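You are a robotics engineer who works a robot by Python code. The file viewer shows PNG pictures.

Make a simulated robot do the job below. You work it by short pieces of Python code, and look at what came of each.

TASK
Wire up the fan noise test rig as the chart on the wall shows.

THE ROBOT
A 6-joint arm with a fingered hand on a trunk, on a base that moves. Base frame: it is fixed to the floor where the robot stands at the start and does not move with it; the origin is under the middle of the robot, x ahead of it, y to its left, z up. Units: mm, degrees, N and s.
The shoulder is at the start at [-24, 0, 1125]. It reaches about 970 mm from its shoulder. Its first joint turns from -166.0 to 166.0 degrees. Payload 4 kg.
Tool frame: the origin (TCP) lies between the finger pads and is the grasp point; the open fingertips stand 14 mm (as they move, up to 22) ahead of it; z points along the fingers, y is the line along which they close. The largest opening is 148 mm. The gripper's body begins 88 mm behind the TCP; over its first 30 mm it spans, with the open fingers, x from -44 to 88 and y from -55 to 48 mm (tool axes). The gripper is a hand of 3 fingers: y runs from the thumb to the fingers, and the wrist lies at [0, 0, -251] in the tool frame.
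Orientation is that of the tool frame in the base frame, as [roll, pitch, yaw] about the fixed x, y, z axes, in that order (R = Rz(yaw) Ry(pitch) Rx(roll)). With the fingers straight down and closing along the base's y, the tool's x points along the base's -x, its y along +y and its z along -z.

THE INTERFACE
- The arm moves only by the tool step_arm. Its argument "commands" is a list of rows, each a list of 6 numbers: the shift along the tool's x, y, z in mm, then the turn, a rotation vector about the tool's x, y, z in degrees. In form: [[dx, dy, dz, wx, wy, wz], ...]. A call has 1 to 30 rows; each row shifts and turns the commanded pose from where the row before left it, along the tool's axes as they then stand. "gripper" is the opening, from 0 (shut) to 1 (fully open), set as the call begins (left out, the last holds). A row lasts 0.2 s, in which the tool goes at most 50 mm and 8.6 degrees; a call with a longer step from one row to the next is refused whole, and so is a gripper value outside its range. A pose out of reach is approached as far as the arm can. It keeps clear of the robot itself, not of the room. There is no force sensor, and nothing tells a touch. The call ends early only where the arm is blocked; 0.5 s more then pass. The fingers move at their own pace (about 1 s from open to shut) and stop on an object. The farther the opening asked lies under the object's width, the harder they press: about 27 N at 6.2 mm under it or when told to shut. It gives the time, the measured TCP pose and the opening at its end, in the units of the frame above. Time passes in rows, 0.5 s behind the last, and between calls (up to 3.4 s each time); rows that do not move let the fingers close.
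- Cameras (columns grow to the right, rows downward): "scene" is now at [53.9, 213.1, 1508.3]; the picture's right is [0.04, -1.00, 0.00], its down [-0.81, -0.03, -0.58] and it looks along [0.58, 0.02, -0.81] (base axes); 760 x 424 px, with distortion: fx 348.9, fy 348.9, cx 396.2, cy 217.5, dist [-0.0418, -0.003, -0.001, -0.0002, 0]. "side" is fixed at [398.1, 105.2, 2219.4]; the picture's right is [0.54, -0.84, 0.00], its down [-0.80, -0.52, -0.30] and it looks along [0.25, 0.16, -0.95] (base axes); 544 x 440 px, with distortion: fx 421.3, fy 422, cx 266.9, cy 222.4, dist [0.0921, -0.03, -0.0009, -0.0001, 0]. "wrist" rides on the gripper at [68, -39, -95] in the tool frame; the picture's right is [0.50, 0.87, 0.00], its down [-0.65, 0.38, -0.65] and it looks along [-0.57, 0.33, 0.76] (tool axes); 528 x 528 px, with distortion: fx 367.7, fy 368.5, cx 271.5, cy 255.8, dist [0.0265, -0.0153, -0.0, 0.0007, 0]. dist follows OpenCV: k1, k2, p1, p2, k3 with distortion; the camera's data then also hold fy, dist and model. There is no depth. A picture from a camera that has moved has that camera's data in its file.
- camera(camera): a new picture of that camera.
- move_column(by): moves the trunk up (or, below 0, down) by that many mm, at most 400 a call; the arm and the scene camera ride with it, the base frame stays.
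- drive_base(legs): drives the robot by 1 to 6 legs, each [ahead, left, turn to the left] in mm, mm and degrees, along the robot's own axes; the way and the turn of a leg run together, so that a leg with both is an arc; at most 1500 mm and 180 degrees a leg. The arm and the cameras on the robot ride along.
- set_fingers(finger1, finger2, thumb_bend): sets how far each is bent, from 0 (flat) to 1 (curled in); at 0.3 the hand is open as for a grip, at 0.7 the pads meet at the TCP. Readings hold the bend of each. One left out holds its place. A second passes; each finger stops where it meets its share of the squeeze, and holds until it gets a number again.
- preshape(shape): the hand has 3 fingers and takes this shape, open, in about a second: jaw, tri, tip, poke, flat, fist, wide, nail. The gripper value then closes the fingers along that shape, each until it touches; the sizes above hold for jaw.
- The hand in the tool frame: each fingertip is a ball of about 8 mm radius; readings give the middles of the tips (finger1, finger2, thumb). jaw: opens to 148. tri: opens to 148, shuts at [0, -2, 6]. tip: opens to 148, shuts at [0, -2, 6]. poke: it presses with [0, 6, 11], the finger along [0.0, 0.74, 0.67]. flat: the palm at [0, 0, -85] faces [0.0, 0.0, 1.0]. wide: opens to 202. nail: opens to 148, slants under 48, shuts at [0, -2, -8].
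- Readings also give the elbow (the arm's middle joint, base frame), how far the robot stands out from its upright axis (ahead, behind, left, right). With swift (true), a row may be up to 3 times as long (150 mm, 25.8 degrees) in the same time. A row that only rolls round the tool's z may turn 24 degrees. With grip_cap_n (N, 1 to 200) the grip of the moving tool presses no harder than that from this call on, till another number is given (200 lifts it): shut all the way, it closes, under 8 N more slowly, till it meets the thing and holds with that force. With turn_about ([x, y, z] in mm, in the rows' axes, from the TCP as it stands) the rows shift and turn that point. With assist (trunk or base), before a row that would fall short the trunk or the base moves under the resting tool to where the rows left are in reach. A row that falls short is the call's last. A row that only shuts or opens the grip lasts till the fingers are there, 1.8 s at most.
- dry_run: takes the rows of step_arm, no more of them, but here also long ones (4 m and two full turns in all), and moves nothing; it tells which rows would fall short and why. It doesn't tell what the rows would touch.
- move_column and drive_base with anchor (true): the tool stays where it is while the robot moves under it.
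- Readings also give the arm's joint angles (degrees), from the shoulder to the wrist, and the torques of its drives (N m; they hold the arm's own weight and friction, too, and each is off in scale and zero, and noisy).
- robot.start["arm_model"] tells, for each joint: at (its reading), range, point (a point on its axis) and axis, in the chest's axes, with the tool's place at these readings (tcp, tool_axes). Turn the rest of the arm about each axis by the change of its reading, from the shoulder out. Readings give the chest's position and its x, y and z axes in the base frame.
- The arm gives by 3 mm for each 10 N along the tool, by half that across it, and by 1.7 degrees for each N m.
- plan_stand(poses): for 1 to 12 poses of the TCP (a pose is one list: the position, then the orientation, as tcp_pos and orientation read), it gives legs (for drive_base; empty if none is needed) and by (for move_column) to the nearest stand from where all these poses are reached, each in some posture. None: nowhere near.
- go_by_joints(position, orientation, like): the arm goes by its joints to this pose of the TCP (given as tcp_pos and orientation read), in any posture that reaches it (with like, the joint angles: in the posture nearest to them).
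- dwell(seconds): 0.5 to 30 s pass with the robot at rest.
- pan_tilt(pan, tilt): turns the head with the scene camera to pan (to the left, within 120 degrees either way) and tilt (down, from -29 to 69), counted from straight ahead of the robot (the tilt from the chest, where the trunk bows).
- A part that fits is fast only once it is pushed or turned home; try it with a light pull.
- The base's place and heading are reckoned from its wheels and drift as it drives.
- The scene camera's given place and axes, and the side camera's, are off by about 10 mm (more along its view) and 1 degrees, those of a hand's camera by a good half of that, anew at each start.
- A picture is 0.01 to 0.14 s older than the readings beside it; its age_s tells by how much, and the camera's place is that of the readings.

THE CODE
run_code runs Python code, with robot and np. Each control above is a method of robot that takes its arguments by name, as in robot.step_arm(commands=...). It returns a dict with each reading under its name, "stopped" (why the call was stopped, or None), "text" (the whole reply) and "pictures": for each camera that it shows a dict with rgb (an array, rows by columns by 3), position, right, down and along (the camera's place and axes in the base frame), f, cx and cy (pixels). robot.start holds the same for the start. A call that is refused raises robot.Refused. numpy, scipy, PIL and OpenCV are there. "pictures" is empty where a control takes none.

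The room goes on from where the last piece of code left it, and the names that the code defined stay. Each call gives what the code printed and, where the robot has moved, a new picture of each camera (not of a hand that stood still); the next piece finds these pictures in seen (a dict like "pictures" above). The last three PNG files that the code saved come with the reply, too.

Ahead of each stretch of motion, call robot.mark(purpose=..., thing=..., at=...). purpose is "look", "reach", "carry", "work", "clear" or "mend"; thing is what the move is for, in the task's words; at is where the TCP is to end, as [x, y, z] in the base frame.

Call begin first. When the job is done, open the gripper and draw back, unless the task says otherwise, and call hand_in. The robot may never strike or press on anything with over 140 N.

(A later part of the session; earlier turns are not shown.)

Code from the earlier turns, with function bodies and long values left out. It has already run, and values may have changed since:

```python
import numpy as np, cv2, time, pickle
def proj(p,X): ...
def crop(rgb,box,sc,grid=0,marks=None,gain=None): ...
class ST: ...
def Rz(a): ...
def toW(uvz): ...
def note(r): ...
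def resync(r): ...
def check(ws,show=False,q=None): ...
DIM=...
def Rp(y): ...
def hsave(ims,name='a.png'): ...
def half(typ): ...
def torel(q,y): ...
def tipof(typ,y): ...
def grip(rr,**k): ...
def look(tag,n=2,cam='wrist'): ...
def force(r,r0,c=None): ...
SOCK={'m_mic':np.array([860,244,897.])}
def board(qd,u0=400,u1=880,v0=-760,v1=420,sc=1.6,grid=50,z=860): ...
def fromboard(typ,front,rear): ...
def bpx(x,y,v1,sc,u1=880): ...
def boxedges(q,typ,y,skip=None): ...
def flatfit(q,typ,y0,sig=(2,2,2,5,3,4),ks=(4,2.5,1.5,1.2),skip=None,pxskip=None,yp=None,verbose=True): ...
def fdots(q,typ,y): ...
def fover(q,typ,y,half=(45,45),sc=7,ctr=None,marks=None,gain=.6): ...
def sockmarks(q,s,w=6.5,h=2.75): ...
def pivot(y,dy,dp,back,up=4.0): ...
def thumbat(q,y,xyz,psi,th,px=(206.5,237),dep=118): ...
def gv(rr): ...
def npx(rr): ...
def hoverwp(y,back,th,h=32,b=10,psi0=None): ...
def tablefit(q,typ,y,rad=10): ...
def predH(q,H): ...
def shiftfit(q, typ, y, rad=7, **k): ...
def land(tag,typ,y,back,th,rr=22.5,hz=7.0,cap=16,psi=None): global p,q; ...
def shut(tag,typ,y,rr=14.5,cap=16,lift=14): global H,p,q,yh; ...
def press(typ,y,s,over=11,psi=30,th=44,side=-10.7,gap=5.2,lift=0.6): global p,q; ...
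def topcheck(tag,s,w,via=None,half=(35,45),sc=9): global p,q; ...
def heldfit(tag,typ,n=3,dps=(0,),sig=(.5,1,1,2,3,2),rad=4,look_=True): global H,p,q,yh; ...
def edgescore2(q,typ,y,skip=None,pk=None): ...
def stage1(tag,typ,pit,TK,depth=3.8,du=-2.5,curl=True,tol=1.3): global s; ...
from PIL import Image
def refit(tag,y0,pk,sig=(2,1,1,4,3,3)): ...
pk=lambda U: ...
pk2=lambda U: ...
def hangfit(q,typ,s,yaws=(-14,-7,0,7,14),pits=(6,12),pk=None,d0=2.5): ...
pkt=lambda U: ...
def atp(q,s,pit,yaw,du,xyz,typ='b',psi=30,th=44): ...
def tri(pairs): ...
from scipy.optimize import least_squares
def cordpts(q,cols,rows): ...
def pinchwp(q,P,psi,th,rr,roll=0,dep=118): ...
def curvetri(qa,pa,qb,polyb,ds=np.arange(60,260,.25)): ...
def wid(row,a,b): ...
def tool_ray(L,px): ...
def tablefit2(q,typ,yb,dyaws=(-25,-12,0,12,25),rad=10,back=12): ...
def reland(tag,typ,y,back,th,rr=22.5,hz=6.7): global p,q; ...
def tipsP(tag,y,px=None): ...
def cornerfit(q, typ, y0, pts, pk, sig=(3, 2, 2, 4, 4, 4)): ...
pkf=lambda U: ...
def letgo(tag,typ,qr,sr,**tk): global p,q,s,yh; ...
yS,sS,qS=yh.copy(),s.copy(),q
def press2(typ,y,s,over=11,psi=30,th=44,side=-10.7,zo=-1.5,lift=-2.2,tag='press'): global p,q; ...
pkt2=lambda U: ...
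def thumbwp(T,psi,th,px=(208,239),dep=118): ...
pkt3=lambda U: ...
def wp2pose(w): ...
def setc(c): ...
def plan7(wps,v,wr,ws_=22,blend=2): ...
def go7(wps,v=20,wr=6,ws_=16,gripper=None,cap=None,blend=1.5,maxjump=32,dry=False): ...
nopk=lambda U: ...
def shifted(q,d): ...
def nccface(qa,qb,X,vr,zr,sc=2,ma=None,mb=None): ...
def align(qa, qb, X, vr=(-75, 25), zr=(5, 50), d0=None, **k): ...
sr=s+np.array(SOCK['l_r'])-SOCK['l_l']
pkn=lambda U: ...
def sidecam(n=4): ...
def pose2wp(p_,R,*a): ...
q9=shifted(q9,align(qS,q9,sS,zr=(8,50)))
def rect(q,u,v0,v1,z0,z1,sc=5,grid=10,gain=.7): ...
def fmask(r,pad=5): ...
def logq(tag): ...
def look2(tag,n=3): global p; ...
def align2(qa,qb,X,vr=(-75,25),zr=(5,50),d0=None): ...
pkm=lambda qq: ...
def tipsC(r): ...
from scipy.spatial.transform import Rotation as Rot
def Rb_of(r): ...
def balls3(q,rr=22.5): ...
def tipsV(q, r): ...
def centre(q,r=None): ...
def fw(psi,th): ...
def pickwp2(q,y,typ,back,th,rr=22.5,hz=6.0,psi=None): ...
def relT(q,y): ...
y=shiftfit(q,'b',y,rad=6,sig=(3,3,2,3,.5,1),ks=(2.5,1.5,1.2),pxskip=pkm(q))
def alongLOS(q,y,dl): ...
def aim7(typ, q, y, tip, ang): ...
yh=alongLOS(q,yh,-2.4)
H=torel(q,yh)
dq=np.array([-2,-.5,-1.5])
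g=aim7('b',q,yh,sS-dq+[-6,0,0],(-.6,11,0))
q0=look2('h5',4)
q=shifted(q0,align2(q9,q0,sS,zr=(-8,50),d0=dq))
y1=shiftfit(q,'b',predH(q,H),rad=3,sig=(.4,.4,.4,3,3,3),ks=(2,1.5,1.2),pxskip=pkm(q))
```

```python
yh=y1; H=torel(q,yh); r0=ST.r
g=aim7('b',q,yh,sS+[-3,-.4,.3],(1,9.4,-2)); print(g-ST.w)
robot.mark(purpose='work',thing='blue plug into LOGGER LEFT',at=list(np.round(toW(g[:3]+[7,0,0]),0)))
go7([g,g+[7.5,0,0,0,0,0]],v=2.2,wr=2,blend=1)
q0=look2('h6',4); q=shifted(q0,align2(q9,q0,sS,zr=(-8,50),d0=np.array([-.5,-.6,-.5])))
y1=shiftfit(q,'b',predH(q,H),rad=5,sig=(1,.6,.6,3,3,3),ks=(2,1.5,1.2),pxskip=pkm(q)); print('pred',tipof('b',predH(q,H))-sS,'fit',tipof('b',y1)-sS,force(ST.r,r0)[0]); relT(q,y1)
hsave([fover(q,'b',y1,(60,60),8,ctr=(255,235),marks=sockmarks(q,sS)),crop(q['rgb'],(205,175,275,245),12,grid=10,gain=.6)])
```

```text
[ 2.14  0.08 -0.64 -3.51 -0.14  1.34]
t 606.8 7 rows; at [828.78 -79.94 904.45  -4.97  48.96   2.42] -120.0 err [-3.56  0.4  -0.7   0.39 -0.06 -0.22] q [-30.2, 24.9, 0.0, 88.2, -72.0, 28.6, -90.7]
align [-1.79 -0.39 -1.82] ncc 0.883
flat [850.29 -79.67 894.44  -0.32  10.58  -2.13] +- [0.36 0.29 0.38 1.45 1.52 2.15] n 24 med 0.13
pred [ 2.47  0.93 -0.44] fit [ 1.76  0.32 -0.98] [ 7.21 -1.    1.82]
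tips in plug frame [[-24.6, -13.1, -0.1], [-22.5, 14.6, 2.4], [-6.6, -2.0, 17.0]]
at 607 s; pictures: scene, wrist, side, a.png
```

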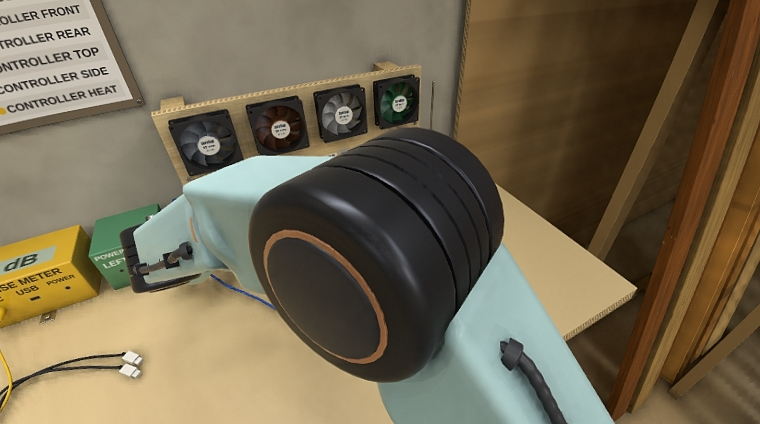

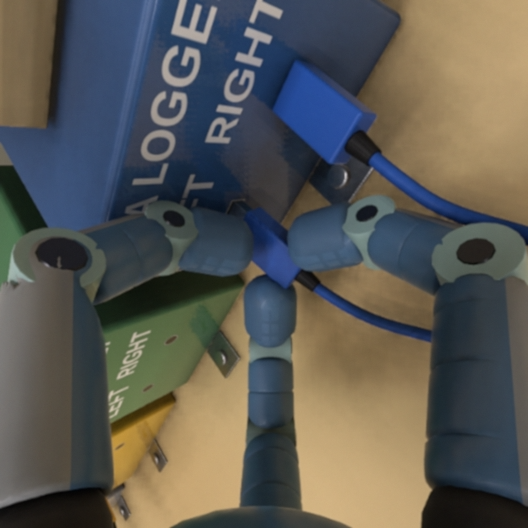

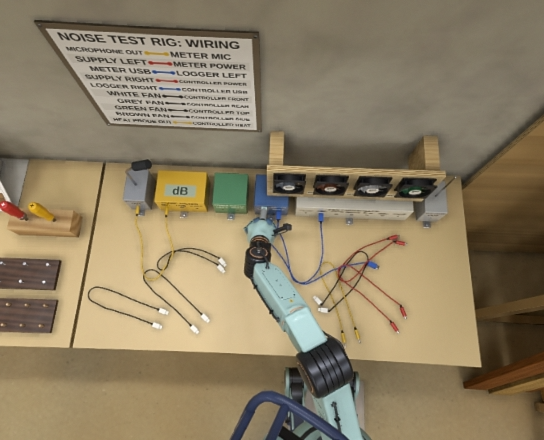

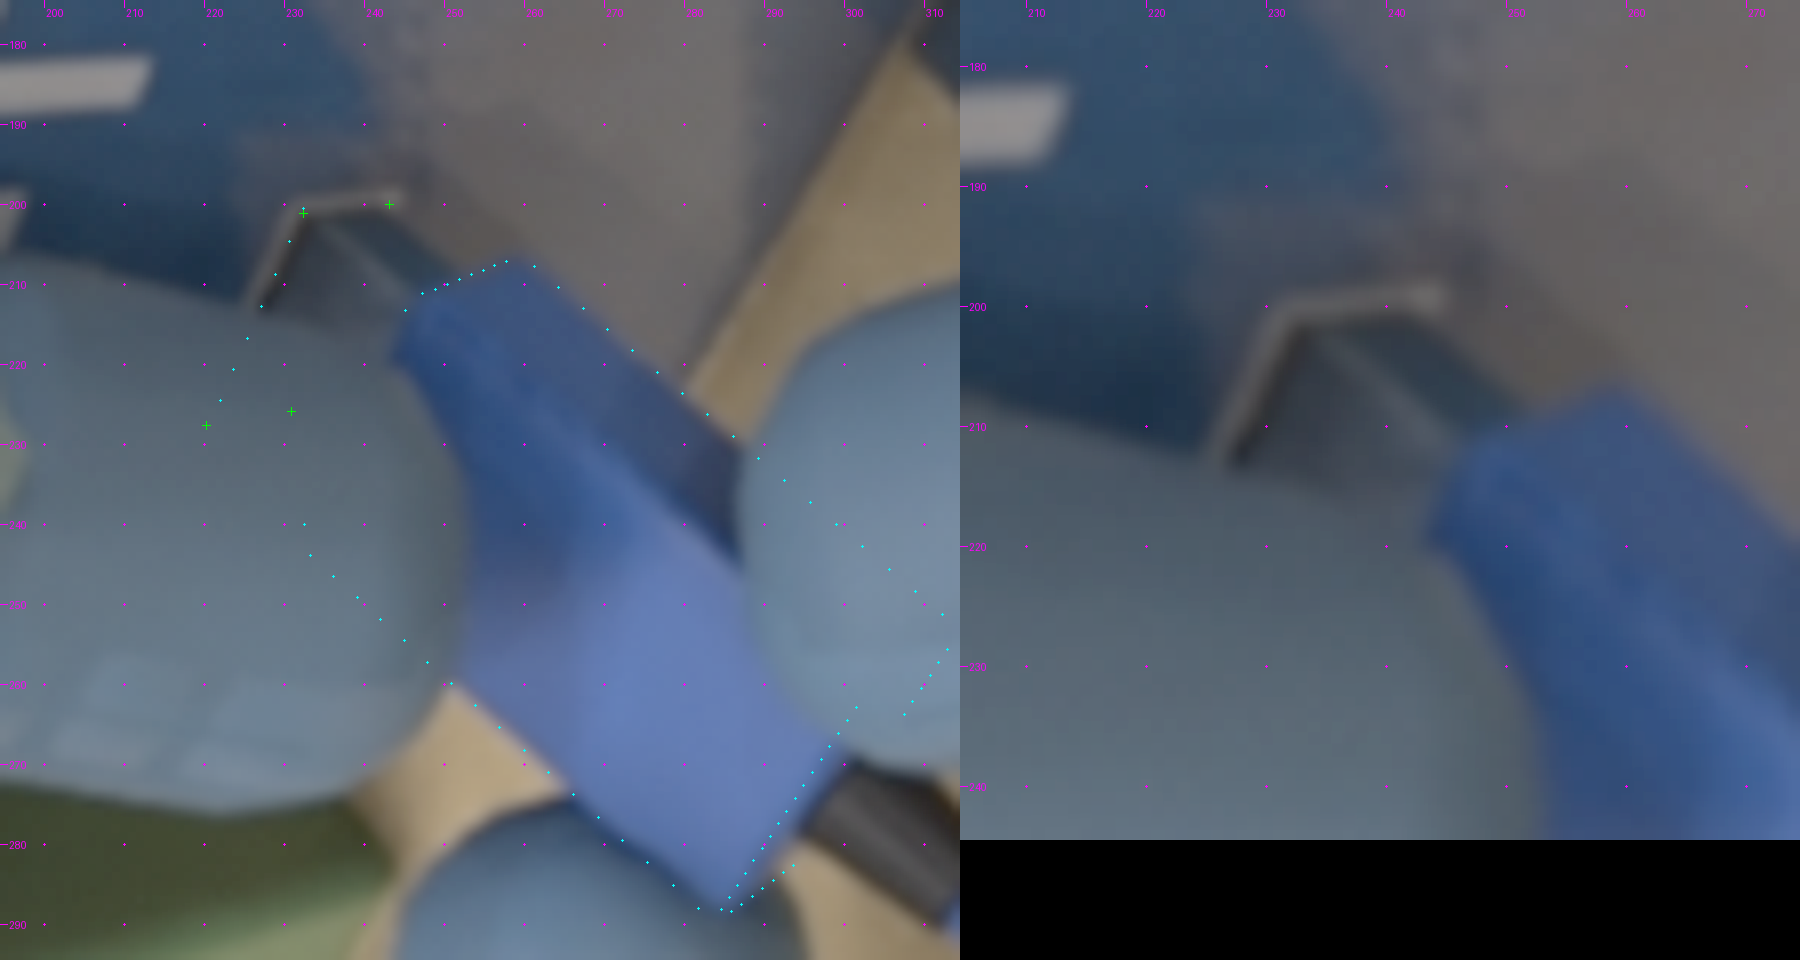

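```python
yh=y1; H=torel(q,yh); w0=ST.w.copy(); P0=w0[:3]-8.6*fw(w0[3],w0[4])
def pw(P,psi,th,roll,rr=17.2): return np.r_[P+rr/2*fw(psi,th),psi,th,roll]
go7([pw(P0+[.5,0,3.5],w0[3],53,w0[5]),pw(P0+[1.5,0,7],w0[3],58,w0[5])],v=1.6,wr=2,blend=1)
q0=look2('h7',4); q=shifted(q0,align2(q9,q0,sS,zr=(-8,50),d0=np.array([-1.5,-.5,-1.5])))
y1=hangfit(q,'b',sS,yaws=(-3,3),pits=(-2,4,10,16),pk=pkm(q),d0=2.5); print(force(ST.r,r0)[0],'theta_eff',ST.w[4]-y1[4]); relT(q,y1)
hsave([fover(q,'b',y1,(60,60),8,ctr=(255,235),marks=sockmarks(q,sS)),crop(q['rgb'],(205,175,275,245),12,grid=10,gain=.6)])
```

```text
t 608.5 6 rows; at [829.19 -79.85 912.26  -4.97  58.     2.42] -120.0 err [-2.86  0.6   0.1   0.09 -0.2  -0.02] q [-31.4, 24.4, 0.0, 93.6, -98.0, 31.3, -64.9]
align [-0.55 -0.75 -1.48] ncc 0.878
hanging [-3.24 -3.86 -0.73] tip-socket [ 2.71  0.07 -0.16] score 28.604615326711443
[ 2.87 -3.71  2.51] theta_eff 61.86237588047804
tips in plug frame [[-23.0, -14.5, 1.1], [-21.2, 14.6, 4.9], [-12.3, -2.5, 22.2]]
at 608 s; pictures: scene, wrist, side, a.png
```

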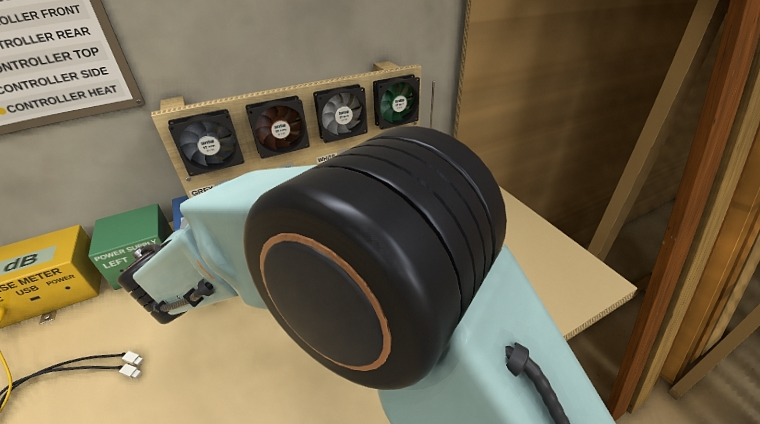

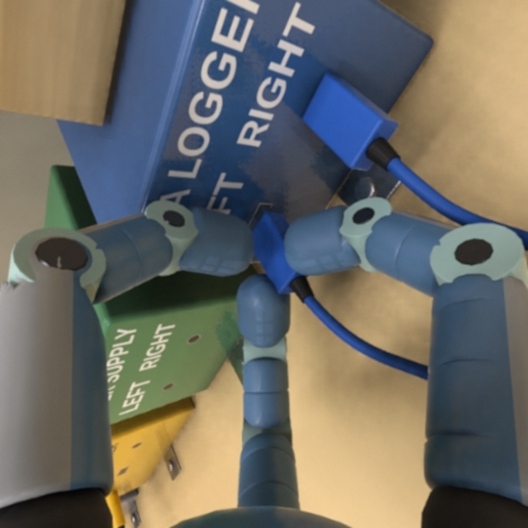

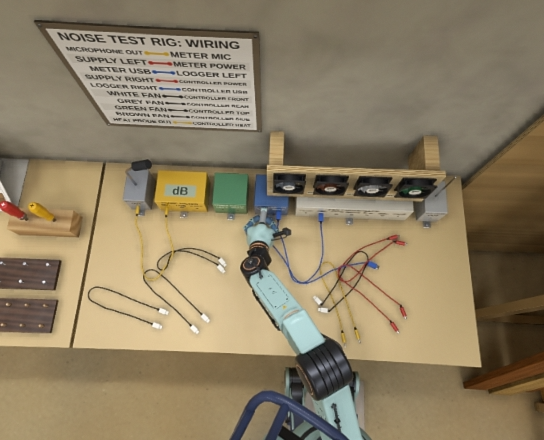

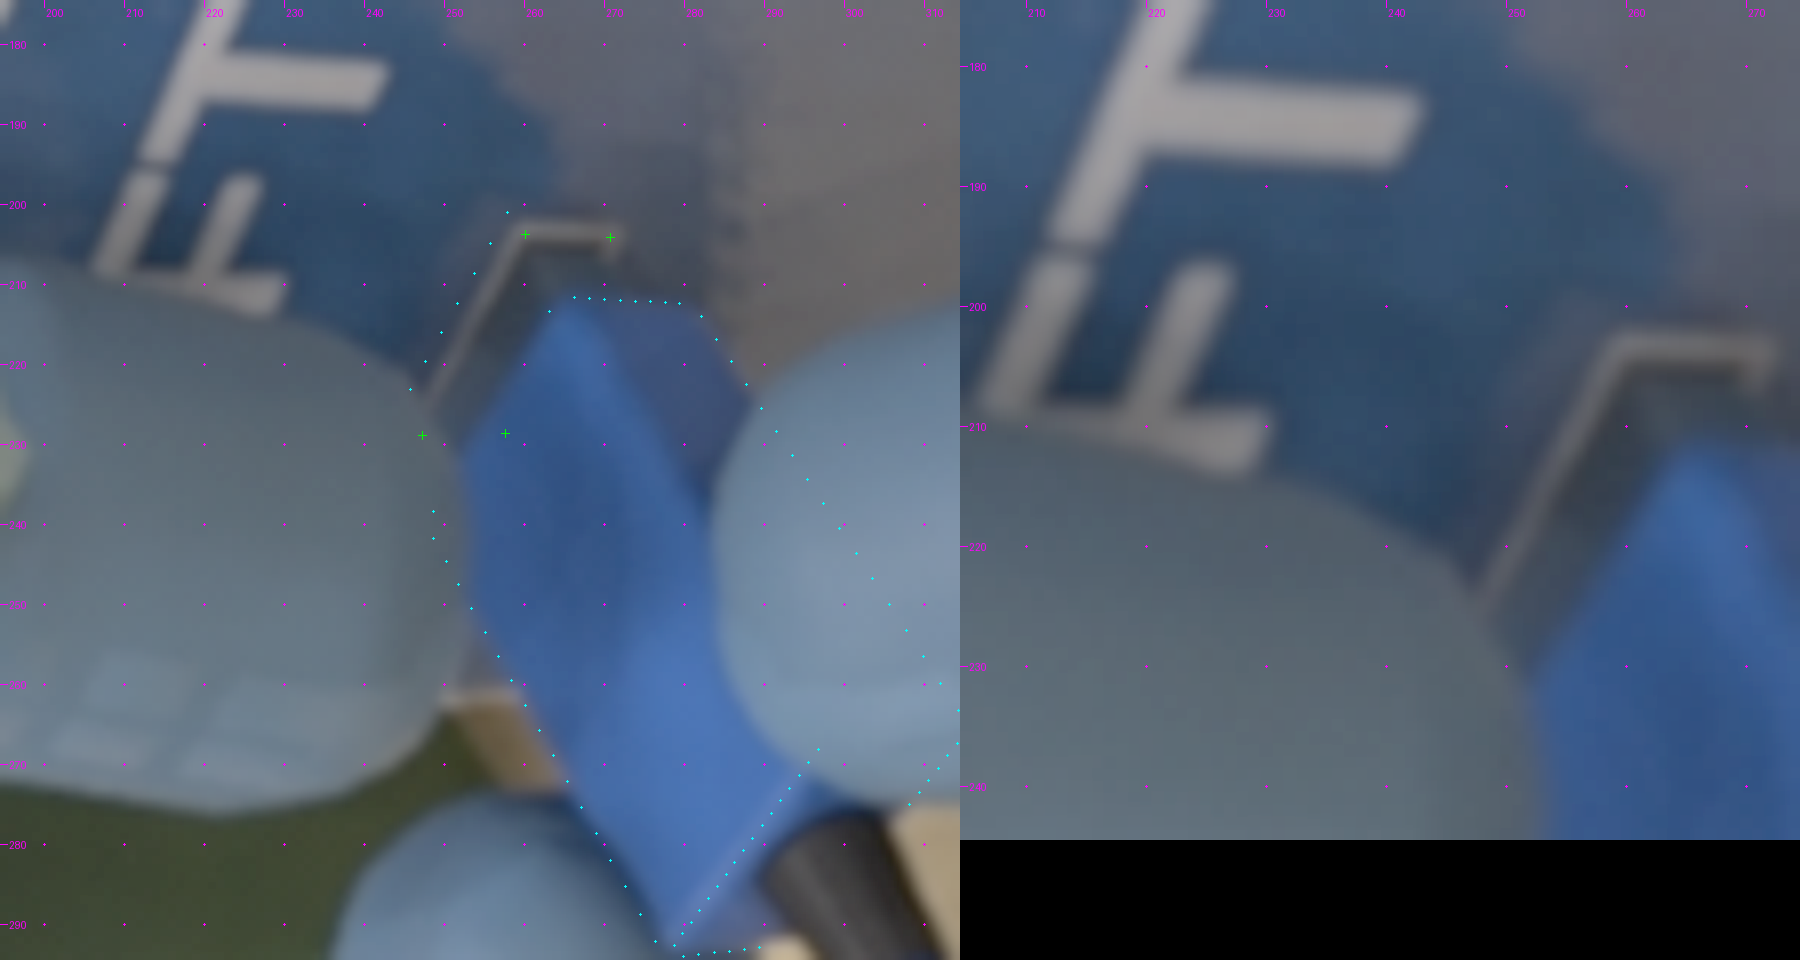

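```python
import inspect
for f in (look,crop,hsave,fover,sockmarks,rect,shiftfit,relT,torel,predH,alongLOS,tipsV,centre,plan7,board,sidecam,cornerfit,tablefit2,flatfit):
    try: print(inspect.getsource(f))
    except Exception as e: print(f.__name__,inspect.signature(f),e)
q0=look2('i0')
```

```text
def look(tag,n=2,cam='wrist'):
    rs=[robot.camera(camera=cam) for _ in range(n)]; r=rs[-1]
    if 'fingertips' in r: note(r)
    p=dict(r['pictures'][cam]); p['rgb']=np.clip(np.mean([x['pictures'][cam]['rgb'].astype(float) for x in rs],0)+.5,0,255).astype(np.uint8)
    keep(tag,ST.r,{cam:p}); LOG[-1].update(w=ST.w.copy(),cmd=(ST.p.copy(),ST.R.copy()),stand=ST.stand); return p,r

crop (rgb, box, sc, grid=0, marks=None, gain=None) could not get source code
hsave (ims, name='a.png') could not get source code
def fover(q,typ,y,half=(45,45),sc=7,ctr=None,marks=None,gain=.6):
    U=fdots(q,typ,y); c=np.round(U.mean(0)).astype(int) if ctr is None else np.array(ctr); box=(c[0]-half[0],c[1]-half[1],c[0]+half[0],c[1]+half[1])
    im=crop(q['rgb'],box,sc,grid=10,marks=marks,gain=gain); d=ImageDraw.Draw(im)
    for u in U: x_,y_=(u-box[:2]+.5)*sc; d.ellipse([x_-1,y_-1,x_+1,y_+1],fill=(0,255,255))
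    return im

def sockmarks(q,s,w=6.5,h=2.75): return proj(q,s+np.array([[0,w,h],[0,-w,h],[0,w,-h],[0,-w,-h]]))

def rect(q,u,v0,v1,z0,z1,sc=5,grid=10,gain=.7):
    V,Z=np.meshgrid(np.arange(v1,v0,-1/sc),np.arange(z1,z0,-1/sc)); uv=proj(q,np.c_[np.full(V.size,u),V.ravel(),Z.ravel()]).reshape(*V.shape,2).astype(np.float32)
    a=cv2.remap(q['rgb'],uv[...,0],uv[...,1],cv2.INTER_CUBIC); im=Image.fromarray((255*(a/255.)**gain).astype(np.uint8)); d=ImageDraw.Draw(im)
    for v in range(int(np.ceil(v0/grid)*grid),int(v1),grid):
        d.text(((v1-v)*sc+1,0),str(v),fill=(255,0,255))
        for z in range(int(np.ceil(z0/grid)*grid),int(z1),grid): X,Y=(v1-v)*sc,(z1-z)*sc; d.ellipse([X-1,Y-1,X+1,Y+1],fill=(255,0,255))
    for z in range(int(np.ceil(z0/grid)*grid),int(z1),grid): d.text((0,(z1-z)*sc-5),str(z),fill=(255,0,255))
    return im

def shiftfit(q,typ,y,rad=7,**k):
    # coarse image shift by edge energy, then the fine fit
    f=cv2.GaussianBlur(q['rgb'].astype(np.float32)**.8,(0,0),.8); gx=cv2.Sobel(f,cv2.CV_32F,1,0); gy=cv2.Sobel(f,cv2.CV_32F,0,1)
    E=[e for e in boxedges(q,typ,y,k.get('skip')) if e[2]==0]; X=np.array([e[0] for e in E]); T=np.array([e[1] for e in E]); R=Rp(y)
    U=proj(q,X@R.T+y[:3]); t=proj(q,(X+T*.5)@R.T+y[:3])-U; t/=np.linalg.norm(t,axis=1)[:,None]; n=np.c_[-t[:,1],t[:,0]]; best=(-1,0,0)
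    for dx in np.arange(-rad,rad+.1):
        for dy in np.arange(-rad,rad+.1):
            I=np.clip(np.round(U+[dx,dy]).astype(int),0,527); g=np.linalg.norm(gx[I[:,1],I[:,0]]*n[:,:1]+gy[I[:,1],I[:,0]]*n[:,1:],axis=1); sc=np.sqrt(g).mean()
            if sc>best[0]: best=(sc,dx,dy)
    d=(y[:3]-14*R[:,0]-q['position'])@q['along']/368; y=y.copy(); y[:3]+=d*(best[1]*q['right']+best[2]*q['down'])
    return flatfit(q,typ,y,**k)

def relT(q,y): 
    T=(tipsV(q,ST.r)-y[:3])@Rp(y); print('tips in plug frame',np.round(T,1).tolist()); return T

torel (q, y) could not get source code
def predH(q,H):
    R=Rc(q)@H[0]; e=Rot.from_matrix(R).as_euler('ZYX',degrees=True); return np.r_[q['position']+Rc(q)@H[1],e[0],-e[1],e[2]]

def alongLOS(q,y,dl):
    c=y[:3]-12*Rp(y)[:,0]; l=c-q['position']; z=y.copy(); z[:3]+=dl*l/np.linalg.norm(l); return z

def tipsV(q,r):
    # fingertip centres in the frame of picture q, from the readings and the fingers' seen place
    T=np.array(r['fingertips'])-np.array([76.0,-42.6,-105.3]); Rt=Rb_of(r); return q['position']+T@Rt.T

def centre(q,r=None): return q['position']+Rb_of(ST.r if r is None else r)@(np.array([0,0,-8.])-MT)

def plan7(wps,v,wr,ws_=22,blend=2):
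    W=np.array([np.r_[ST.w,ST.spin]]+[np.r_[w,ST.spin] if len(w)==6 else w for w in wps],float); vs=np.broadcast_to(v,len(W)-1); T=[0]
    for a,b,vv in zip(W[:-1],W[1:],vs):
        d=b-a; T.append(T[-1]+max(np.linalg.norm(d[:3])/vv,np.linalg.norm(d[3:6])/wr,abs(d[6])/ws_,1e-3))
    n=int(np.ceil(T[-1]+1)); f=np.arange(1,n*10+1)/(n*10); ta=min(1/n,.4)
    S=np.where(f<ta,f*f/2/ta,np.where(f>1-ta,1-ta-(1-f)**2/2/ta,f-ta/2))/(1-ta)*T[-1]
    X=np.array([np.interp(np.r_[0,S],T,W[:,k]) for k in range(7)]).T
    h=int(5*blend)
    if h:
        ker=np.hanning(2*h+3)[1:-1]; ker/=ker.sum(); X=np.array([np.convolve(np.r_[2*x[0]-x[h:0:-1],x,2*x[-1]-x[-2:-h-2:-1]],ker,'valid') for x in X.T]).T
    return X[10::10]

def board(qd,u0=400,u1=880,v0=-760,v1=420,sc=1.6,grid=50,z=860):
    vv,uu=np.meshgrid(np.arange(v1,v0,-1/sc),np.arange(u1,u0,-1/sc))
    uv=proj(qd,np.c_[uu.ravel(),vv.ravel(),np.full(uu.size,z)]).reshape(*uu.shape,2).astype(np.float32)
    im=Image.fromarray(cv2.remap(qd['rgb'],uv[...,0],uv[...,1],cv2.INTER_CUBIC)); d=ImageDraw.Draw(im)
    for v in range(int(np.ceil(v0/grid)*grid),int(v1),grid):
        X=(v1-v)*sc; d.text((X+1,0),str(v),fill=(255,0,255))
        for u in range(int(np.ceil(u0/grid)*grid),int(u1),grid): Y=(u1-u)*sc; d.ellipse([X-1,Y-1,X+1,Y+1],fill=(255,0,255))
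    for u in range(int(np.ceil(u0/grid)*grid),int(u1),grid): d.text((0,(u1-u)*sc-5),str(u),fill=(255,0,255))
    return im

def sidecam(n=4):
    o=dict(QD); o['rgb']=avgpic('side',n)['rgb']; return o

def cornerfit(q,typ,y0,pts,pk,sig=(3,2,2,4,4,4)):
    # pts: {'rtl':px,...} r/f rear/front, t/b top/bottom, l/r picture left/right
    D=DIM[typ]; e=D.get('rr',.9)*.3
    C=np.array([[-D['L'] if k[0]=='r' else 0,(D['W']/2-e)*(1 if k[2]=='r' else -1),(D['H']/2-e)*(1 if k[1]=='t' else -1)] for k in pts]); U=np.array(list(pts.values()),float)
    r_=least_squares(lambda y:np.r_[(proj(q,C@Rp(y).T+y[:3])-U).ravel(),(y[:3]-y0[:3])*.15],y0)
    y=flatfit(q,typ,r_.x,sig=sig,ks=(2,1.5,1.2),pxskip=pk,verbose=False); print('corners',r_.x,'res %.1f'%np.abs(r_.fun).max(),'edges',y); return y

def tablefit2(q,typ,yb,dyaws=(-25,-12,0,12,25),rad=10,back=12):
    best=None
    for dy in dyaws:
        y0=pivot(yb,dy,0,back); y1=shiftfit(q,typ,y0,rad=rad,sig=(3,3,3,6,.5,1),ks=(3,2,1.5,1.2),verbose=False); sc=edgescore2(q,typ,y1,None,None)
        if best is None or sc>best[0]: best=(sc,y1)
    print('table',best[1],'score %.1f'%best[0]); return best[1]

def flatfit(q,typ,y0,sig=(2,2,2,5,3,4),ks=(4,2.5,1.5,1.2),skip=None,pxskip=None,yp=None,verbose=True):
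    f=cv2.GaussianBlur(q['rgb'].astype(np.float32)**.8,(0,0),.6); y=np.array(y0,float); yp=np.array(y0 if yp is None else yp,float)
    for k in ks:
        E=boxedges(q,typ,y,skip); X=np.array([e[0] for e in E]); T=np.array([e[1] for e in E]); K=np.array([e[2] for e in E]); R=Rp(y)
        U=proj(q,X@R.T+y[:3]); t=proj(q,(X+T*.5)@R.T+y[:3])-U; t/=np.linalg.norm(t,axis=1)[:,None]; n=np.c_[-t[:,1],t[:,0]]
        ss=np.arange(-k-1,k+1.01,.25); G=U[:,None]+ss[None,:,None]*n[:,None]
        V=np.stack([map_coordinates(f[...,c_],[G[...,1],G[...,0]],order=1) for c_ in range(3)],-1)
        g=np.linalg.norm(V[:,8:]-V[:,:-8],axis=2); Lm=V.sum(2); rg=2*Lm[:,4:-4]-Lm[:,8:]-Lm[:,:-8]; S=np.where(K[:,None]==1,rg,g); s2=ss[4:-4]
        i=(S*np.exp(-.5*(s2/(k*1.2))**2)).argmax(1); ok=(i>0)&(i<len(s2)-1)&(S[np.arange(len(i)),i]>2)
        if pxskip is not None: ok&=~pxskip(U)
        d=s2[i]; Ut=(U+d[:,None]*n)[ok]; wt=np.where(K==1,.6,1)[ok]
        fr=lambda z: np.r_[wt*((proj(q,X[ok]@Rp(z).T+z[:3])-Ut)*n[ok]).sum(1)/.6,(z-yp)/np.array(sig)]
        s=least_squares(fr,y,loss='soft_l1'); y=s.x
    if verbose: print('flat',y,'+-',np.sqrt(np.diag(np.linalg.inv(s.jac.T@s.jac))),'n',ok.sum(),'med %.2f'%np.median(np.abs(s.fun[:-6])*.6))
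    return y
at 608 s; pictures: none, as the robot has not moved
```

```python
q=shifted(q0,align2(q9,q0,sS,zr=(-8,50),d0=np.array([-1,-.7,-1.5]))); y1=hangfit(q,'b',sS,(-7,-3,0),(-4,0),pk=pkm(q),d0=2.7)
relT(q,y1)
hsave([Image.fromarray(q['rgb']).resize((792,792)),fover(q,'b',y1,half=(60,60),sc=6,marks=sockmarks(q,sS))],'a.png')
qd=sidecam(); board(qd).save('b.png')
```

```text
align [-0.72 -0.8  -1.34] ncc 0.878
hanging [-4.67 -3.1  -0.7 ] tip-socket [ 2.93 -0.03 -0.15] score 28.589335726689658
tips in plug frame [[-23.0, -15.2, 1.7], [-21.9, 13.9, 5.4], [-12.4, -3.0, 22.5]]
at 608 s; pictures: a.png, b.png
```

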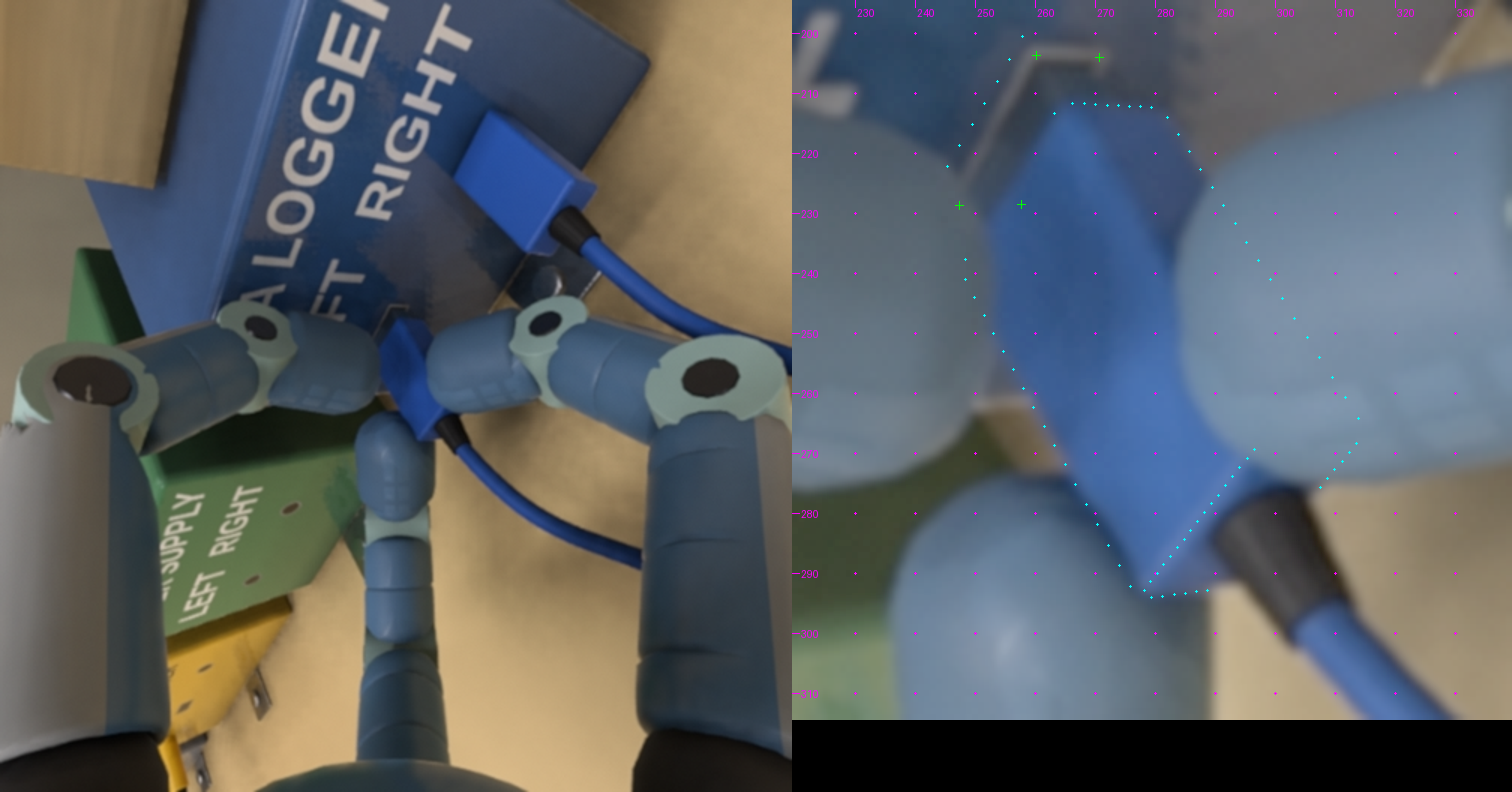

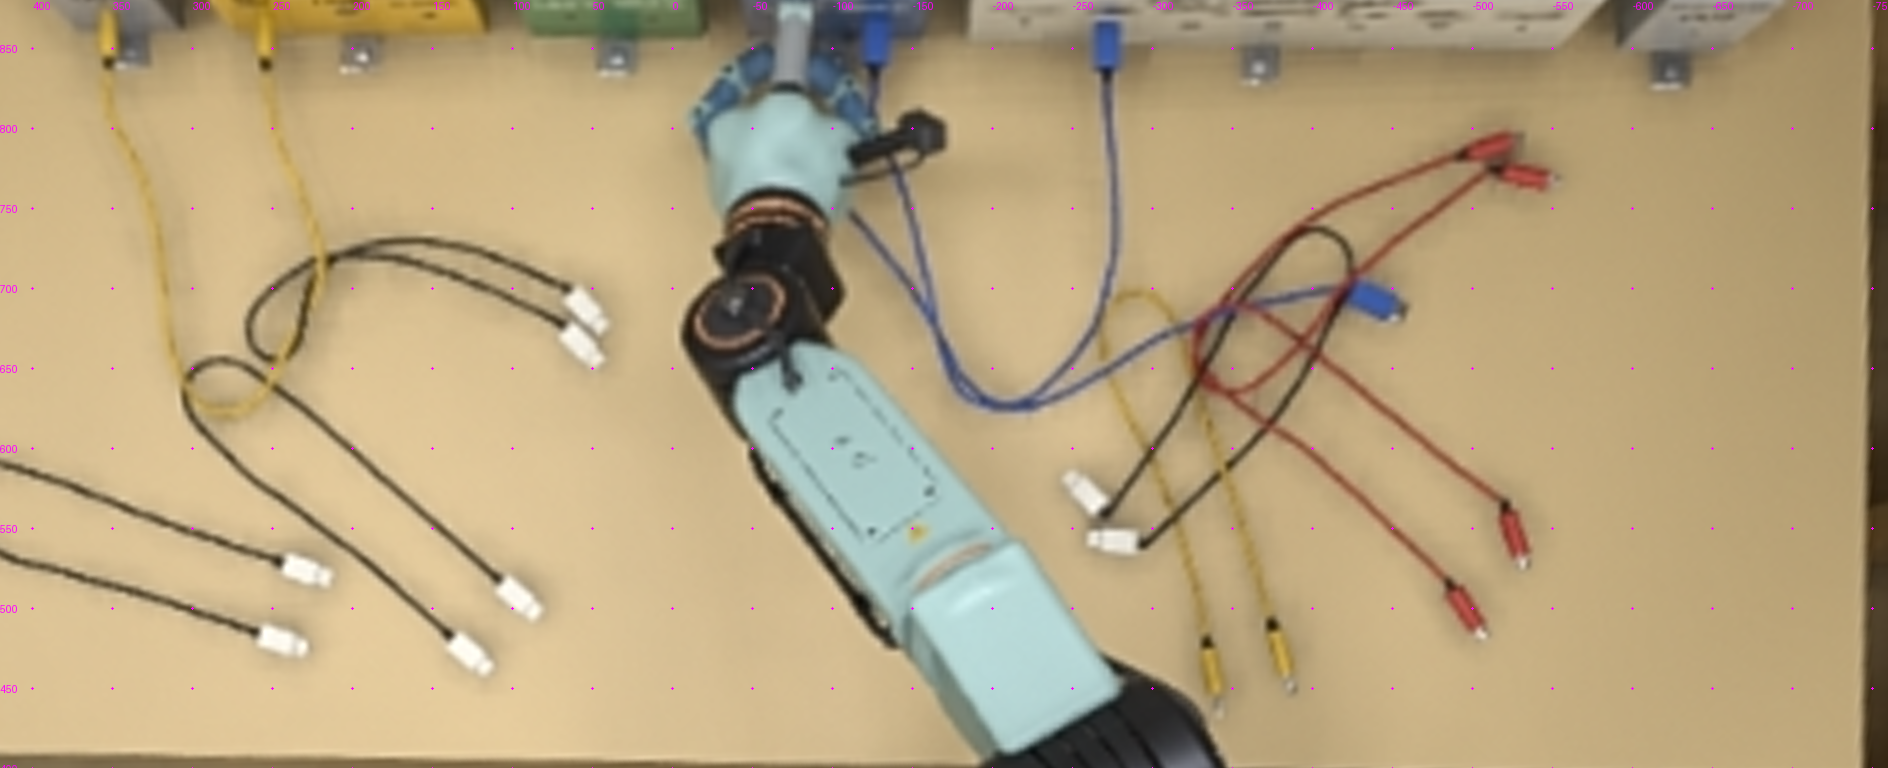

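```python
w=ST.w.copy(); wa=w+[2,-1.2,-1.2,0,0,0]; wb=w+[8,-1.4,-1.4,0,0,0]
robot.mark(purpose='work',thing='blue plug into LOGGER LEFT',at=list(toW(wb[:3])))
r=go7([wa,wb],v=2.5,cap=22)
print(force(r,r0))
q0=look2('i1'); q=shifted(q0,align2(q9,q0,sS,zr=(-8,50),d0=np.array([-1,-.7,-1.5]))); y1=hangfit(q,'b',sS,(-4,0,4),(-3,3),pk=pkm(q),d0=5)
relT(q,y1)
hsave([Image.fromarray(q['rgb']).resize((792,792)),fover(q,'b',y1,half=(60,60),sc=6,marks=sockmarks(q,sS))],'a.png')
```

```text
t 610.0 5 rows; at [837.19 -81.25 910.86  -4.97  58.     2.42] -120.0 err [-5.3   1.79  0.96  0.19  0.1   0.08] q [-31.1, 25.0, 0.0, 92.6, -98.0, 31.0, -65.3]
(array([13.04, -2.85, -0.74]), array([-1.45,  1.15,  0.12, -0.1 ,  0.15,  0.  ]))
align [-0.66 -0.17 -2.15] ncc 0.828
hanging [ 3.84 -3.47 -4.91] tip-socket [ 6.37 -0.13  0.52] score 23.759784306664137
tips in plug frame [[-22.8, -12.8, 0.0], [-19.3, 15.9, 3.5], [-10.4, -2.0, 20.4]]
at 610 s; pictures: scene, wrist, side, a.png
```

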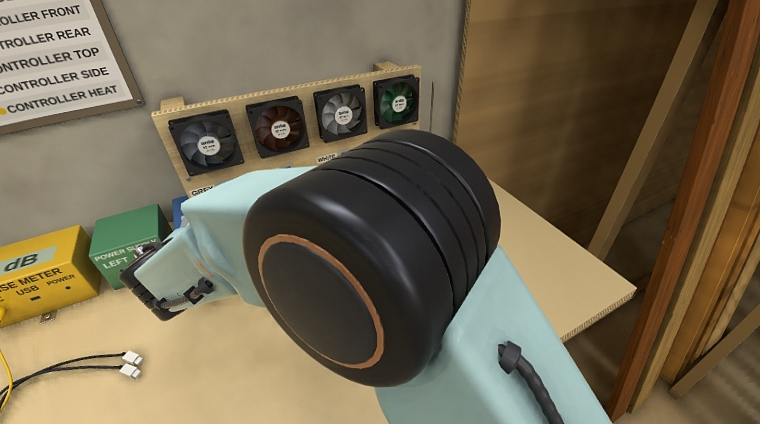

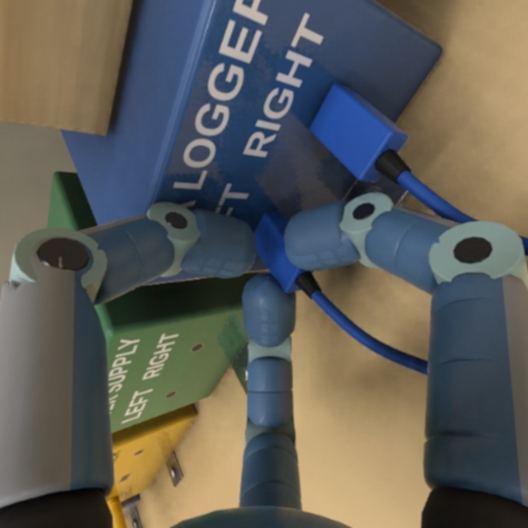

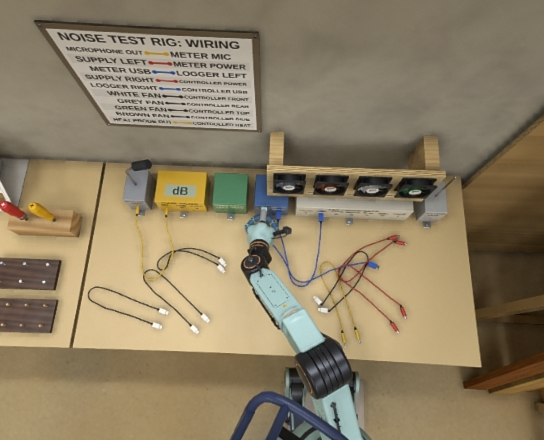

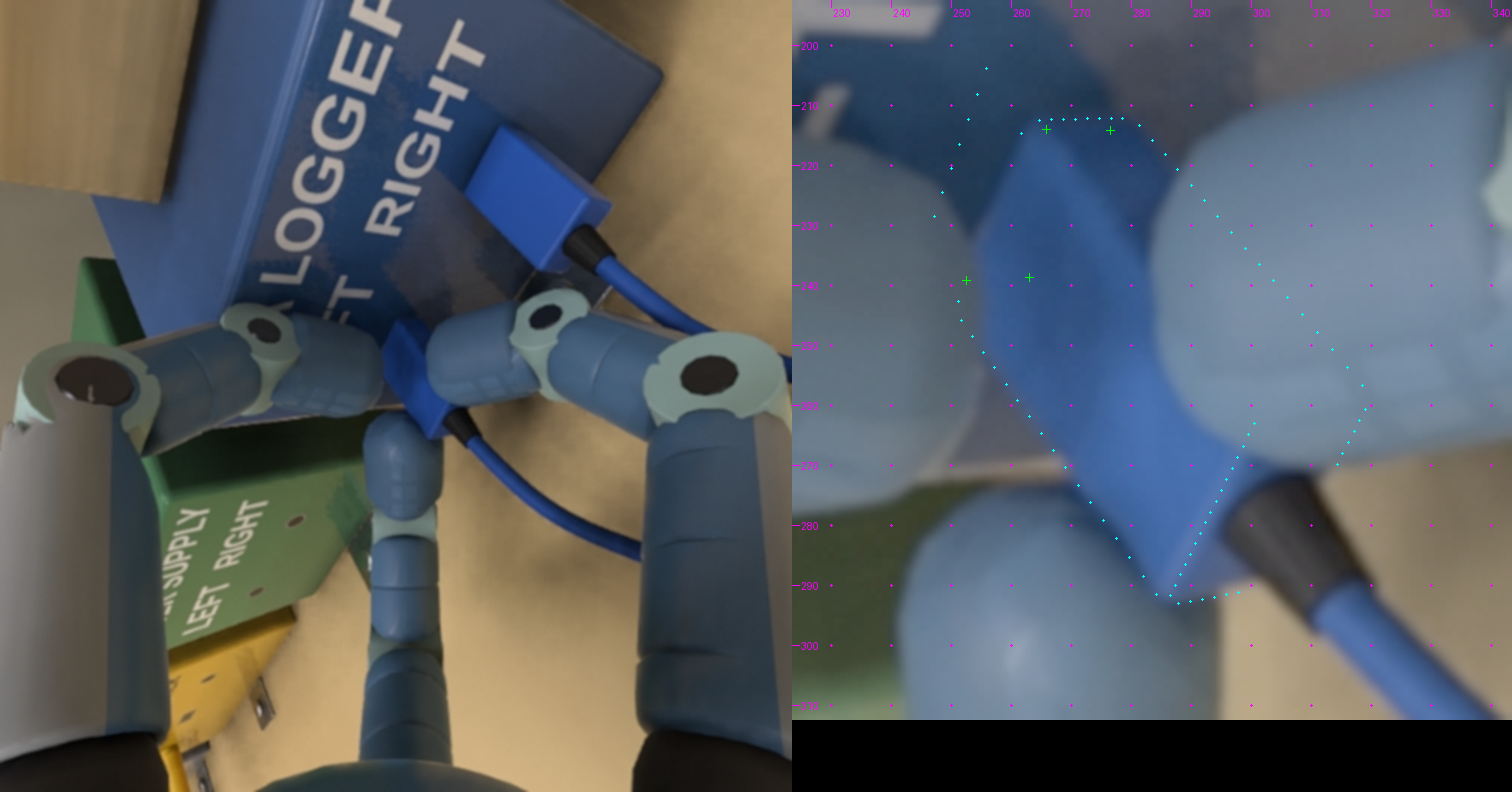

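```python
yf=np.r_[sS,0,0,0]
yg=shiftfit(q,'b',yf,rad=3,sig=(3,1,1,2,2,2),ks=(3,2,1.5,1.2),pxskip=pkm(q))
print(yg[:3]-sS, tipof('b',yg)-sS)
yr=np.r_[sr,0,0,0]; yrg=shiftfit(q,'b',yr,rad=3,sig=(3,1,1,2,2,2),ks=(3,2,1.5,1.2),pxskip=pkm(q)); print(yrg[:3]-sr, sr, sS)
hsave([fover(q,'b',yf,half=(45,55),sc=6),fover(q,'b',yg,half=(45,55),sc=6),fover(q,'b',yr,half=(55,55),sc=6)],'a.png')
```

```text
flat [857.03 -79.35 896.08   0.87  -0.97  -1.78] +- [0.74 0.51 0.66 1.54 1.   1.99] n 23 med 0.12
[ 0.73  0.69 -0.8 ] [ 8.63  0.81 -0.93]
flat [ 856.02 -130.01  896.58   -0.53   -2.95   -1.02] +- [0.22 0.07 0.28 0.22 0.45 0.71] n 76 med 0.07
[ 0.22  0.32 -0.29] [ 855.8  -130.33  896.88] [856.3  -80.03 896.88]
at 610 s; pictures: a.png
```

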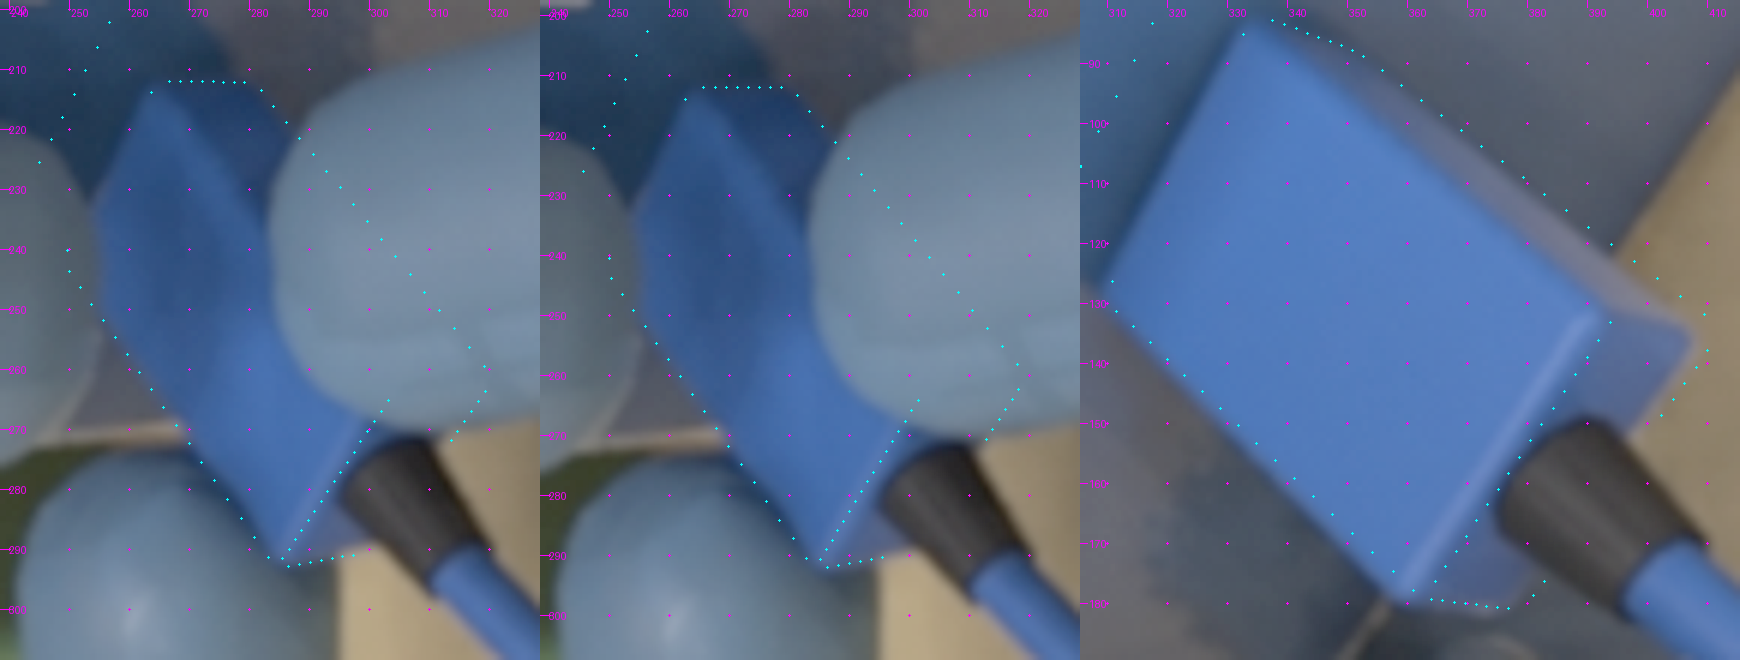

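```python
qd=sidecam(8); board(qd,430,870,-620,-220,sc=3.6,grid=20).save('a.png')
print(DIM); print(SOCK)
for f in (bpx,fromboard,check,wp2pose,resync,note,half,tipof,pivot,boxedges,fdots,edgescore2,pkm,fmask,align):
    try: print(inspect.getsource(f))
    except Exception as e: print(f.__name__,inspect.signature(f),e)
```

```text
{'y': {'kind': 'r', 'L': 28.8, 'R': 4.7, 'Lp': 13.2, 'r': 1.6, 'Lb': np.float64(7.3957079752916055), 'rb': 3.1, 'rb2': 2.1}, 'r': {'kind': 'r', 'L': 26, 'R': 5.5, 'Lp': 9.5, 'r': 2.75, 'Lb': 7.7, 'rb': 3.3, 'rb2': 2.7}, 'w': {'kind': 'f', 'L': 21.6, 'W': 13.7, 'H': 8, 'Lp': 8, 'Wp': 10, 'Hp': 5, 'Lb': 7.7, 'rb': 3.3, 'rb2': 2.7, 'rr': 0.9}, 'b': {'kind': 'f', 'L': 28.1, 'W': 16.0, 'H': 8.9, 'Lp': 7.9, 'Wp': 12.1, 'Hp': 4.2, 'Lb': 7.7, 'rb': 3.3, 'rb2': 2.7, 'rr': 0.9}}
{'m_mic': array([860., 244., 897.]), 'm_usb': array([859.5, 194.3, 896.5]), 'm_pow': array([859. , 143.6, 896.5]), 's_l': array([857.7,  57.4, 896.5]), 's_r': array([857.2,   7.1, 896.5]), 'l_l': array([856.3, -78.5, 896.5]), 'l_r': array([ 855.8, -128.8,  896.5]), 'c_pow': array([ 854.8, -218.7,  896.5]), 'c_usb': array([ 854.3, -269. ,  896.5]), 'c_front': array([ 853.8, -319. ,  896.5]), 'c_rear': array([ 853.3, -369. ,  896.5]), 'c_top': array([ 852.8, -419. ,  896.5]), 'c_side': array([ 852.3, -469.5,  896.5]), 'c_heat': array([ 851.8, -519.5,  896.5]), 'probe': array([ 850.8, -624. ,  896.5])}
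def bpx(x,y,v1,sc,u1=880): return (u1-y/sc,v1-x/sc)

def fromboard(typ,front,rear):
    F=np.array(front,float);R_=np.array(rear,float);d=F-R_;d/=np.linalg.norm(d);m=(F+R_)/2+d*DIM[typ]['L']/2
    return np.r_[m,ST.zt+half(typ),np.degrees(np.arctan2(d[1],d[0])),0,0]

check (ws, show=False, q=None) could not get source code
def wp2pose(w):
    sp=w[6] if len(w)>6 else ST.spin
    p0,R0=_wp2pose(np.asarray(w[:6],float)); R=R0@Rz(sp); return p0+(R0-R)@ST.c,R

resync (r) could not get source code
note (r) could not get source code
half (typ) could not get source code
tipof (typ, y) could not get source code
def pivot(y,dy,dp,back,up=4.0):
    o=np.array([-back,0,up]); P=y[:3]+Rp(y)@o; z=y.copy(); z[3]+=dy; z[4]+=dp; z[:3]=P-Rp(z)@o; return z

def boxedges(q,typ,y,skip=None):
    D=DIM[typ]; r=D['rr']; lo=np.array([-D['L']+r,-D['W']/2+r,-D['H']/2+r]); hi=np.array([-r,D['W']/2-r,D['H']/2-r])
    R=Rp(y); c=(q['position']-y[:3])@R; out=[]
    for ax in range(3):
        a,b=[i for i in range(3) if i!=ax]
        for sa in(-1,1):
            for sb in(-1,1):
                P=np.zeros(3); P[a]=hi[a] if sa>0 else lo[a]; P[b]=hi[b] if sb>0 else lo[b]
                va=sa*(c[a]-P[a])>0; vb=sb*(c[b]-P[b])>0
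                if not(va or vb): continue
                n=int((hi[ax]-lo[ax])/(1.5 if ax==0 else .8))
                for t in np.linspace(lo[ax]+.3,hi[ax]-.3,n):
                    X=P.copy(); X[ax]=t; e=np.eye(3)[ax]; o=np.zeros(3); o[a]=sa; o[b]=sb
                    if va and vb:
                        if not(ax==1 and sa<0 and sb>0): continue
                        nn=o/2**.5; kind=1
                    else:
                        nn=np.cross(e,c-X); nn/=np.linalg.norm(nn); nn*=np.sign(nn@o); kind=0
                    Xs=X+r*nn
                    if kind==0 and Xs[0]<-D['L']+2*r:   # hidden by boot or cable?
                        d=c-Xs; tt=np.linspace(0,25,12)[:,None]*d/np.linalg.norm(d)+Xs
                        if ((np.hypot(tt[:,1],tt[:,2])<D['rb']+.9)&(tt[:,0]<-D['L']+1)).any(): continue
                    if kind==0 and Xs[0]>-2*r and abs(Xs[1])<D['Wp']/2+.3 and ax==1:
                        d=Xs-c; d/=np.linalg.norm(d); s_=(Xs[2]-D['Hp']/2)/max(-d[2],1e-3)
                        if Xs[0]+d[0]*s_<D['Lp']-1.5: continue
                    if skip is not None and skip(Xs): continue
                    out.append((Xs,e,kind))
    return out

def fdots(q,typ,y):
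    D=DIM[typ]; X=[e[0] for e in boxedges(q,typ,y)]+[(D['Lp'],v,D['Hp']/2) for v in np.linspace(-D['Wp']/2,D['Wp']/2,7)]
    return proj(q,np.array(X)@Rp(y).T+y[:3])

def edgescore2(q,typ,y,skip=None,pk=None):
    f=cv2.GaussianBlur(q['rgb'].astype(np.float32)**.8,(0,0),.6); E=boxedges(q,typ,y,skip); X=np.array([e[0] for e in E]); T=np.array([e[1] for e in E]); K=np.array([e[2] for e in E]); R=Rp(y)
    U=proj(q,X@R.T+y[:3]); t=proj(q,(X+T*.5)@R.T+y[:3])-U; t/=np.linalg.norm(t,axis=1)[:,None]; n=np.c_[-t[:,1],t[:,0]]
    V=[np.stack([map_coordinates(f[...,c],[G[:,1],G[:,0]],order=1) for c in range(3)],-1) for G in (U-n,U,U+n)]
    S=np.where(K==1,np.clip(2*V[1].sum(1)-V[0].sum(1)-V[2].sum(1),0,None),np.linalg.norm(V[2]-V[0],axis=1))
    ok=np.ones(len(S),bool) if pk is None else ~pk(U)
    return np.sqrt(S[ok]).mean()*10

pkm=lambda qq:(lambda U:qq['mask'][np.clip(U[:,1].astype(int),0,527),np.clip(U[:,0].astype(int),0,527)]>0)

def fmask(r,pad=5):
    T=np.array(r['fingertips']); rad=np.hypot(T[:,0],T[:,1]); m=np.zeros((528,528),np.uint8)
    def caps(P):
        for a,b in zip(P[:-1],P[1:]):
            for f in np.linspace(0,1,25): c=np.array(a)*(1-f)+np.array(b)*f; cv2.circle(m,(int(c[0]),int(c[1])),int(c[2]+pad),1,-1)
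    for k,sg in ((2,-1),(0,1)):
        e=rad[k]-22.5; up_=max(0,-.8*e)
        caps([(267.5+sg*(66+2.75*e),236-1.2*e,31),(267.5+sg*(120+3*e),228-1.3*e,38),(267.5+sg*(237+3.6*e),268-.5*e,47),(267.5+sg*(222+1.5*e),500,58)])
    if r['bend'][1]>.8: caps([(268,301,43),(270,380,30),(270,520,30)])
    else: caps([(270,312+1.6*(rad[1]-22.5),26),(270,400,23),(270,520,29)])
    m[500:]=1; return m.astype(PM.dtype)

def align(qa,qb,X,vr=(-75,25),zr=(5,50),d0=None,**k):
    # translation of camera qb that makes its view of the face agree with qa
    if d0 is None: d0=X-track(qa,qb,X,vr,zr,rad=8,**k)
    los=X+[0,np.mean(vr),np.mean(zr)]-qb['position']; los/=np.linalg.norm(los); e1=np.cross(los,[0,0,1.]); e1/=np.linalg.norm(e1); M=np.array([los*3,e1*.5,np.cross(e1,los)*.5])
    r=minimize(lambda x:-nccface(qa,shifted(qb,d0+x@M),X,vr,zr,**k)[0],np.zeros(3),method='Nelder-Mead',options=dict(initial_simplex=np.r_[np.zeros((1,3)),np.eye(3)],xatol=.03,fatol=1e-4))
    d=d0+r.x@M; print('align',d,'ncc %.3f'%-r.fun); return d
at 610 s; pictures: a.png
```

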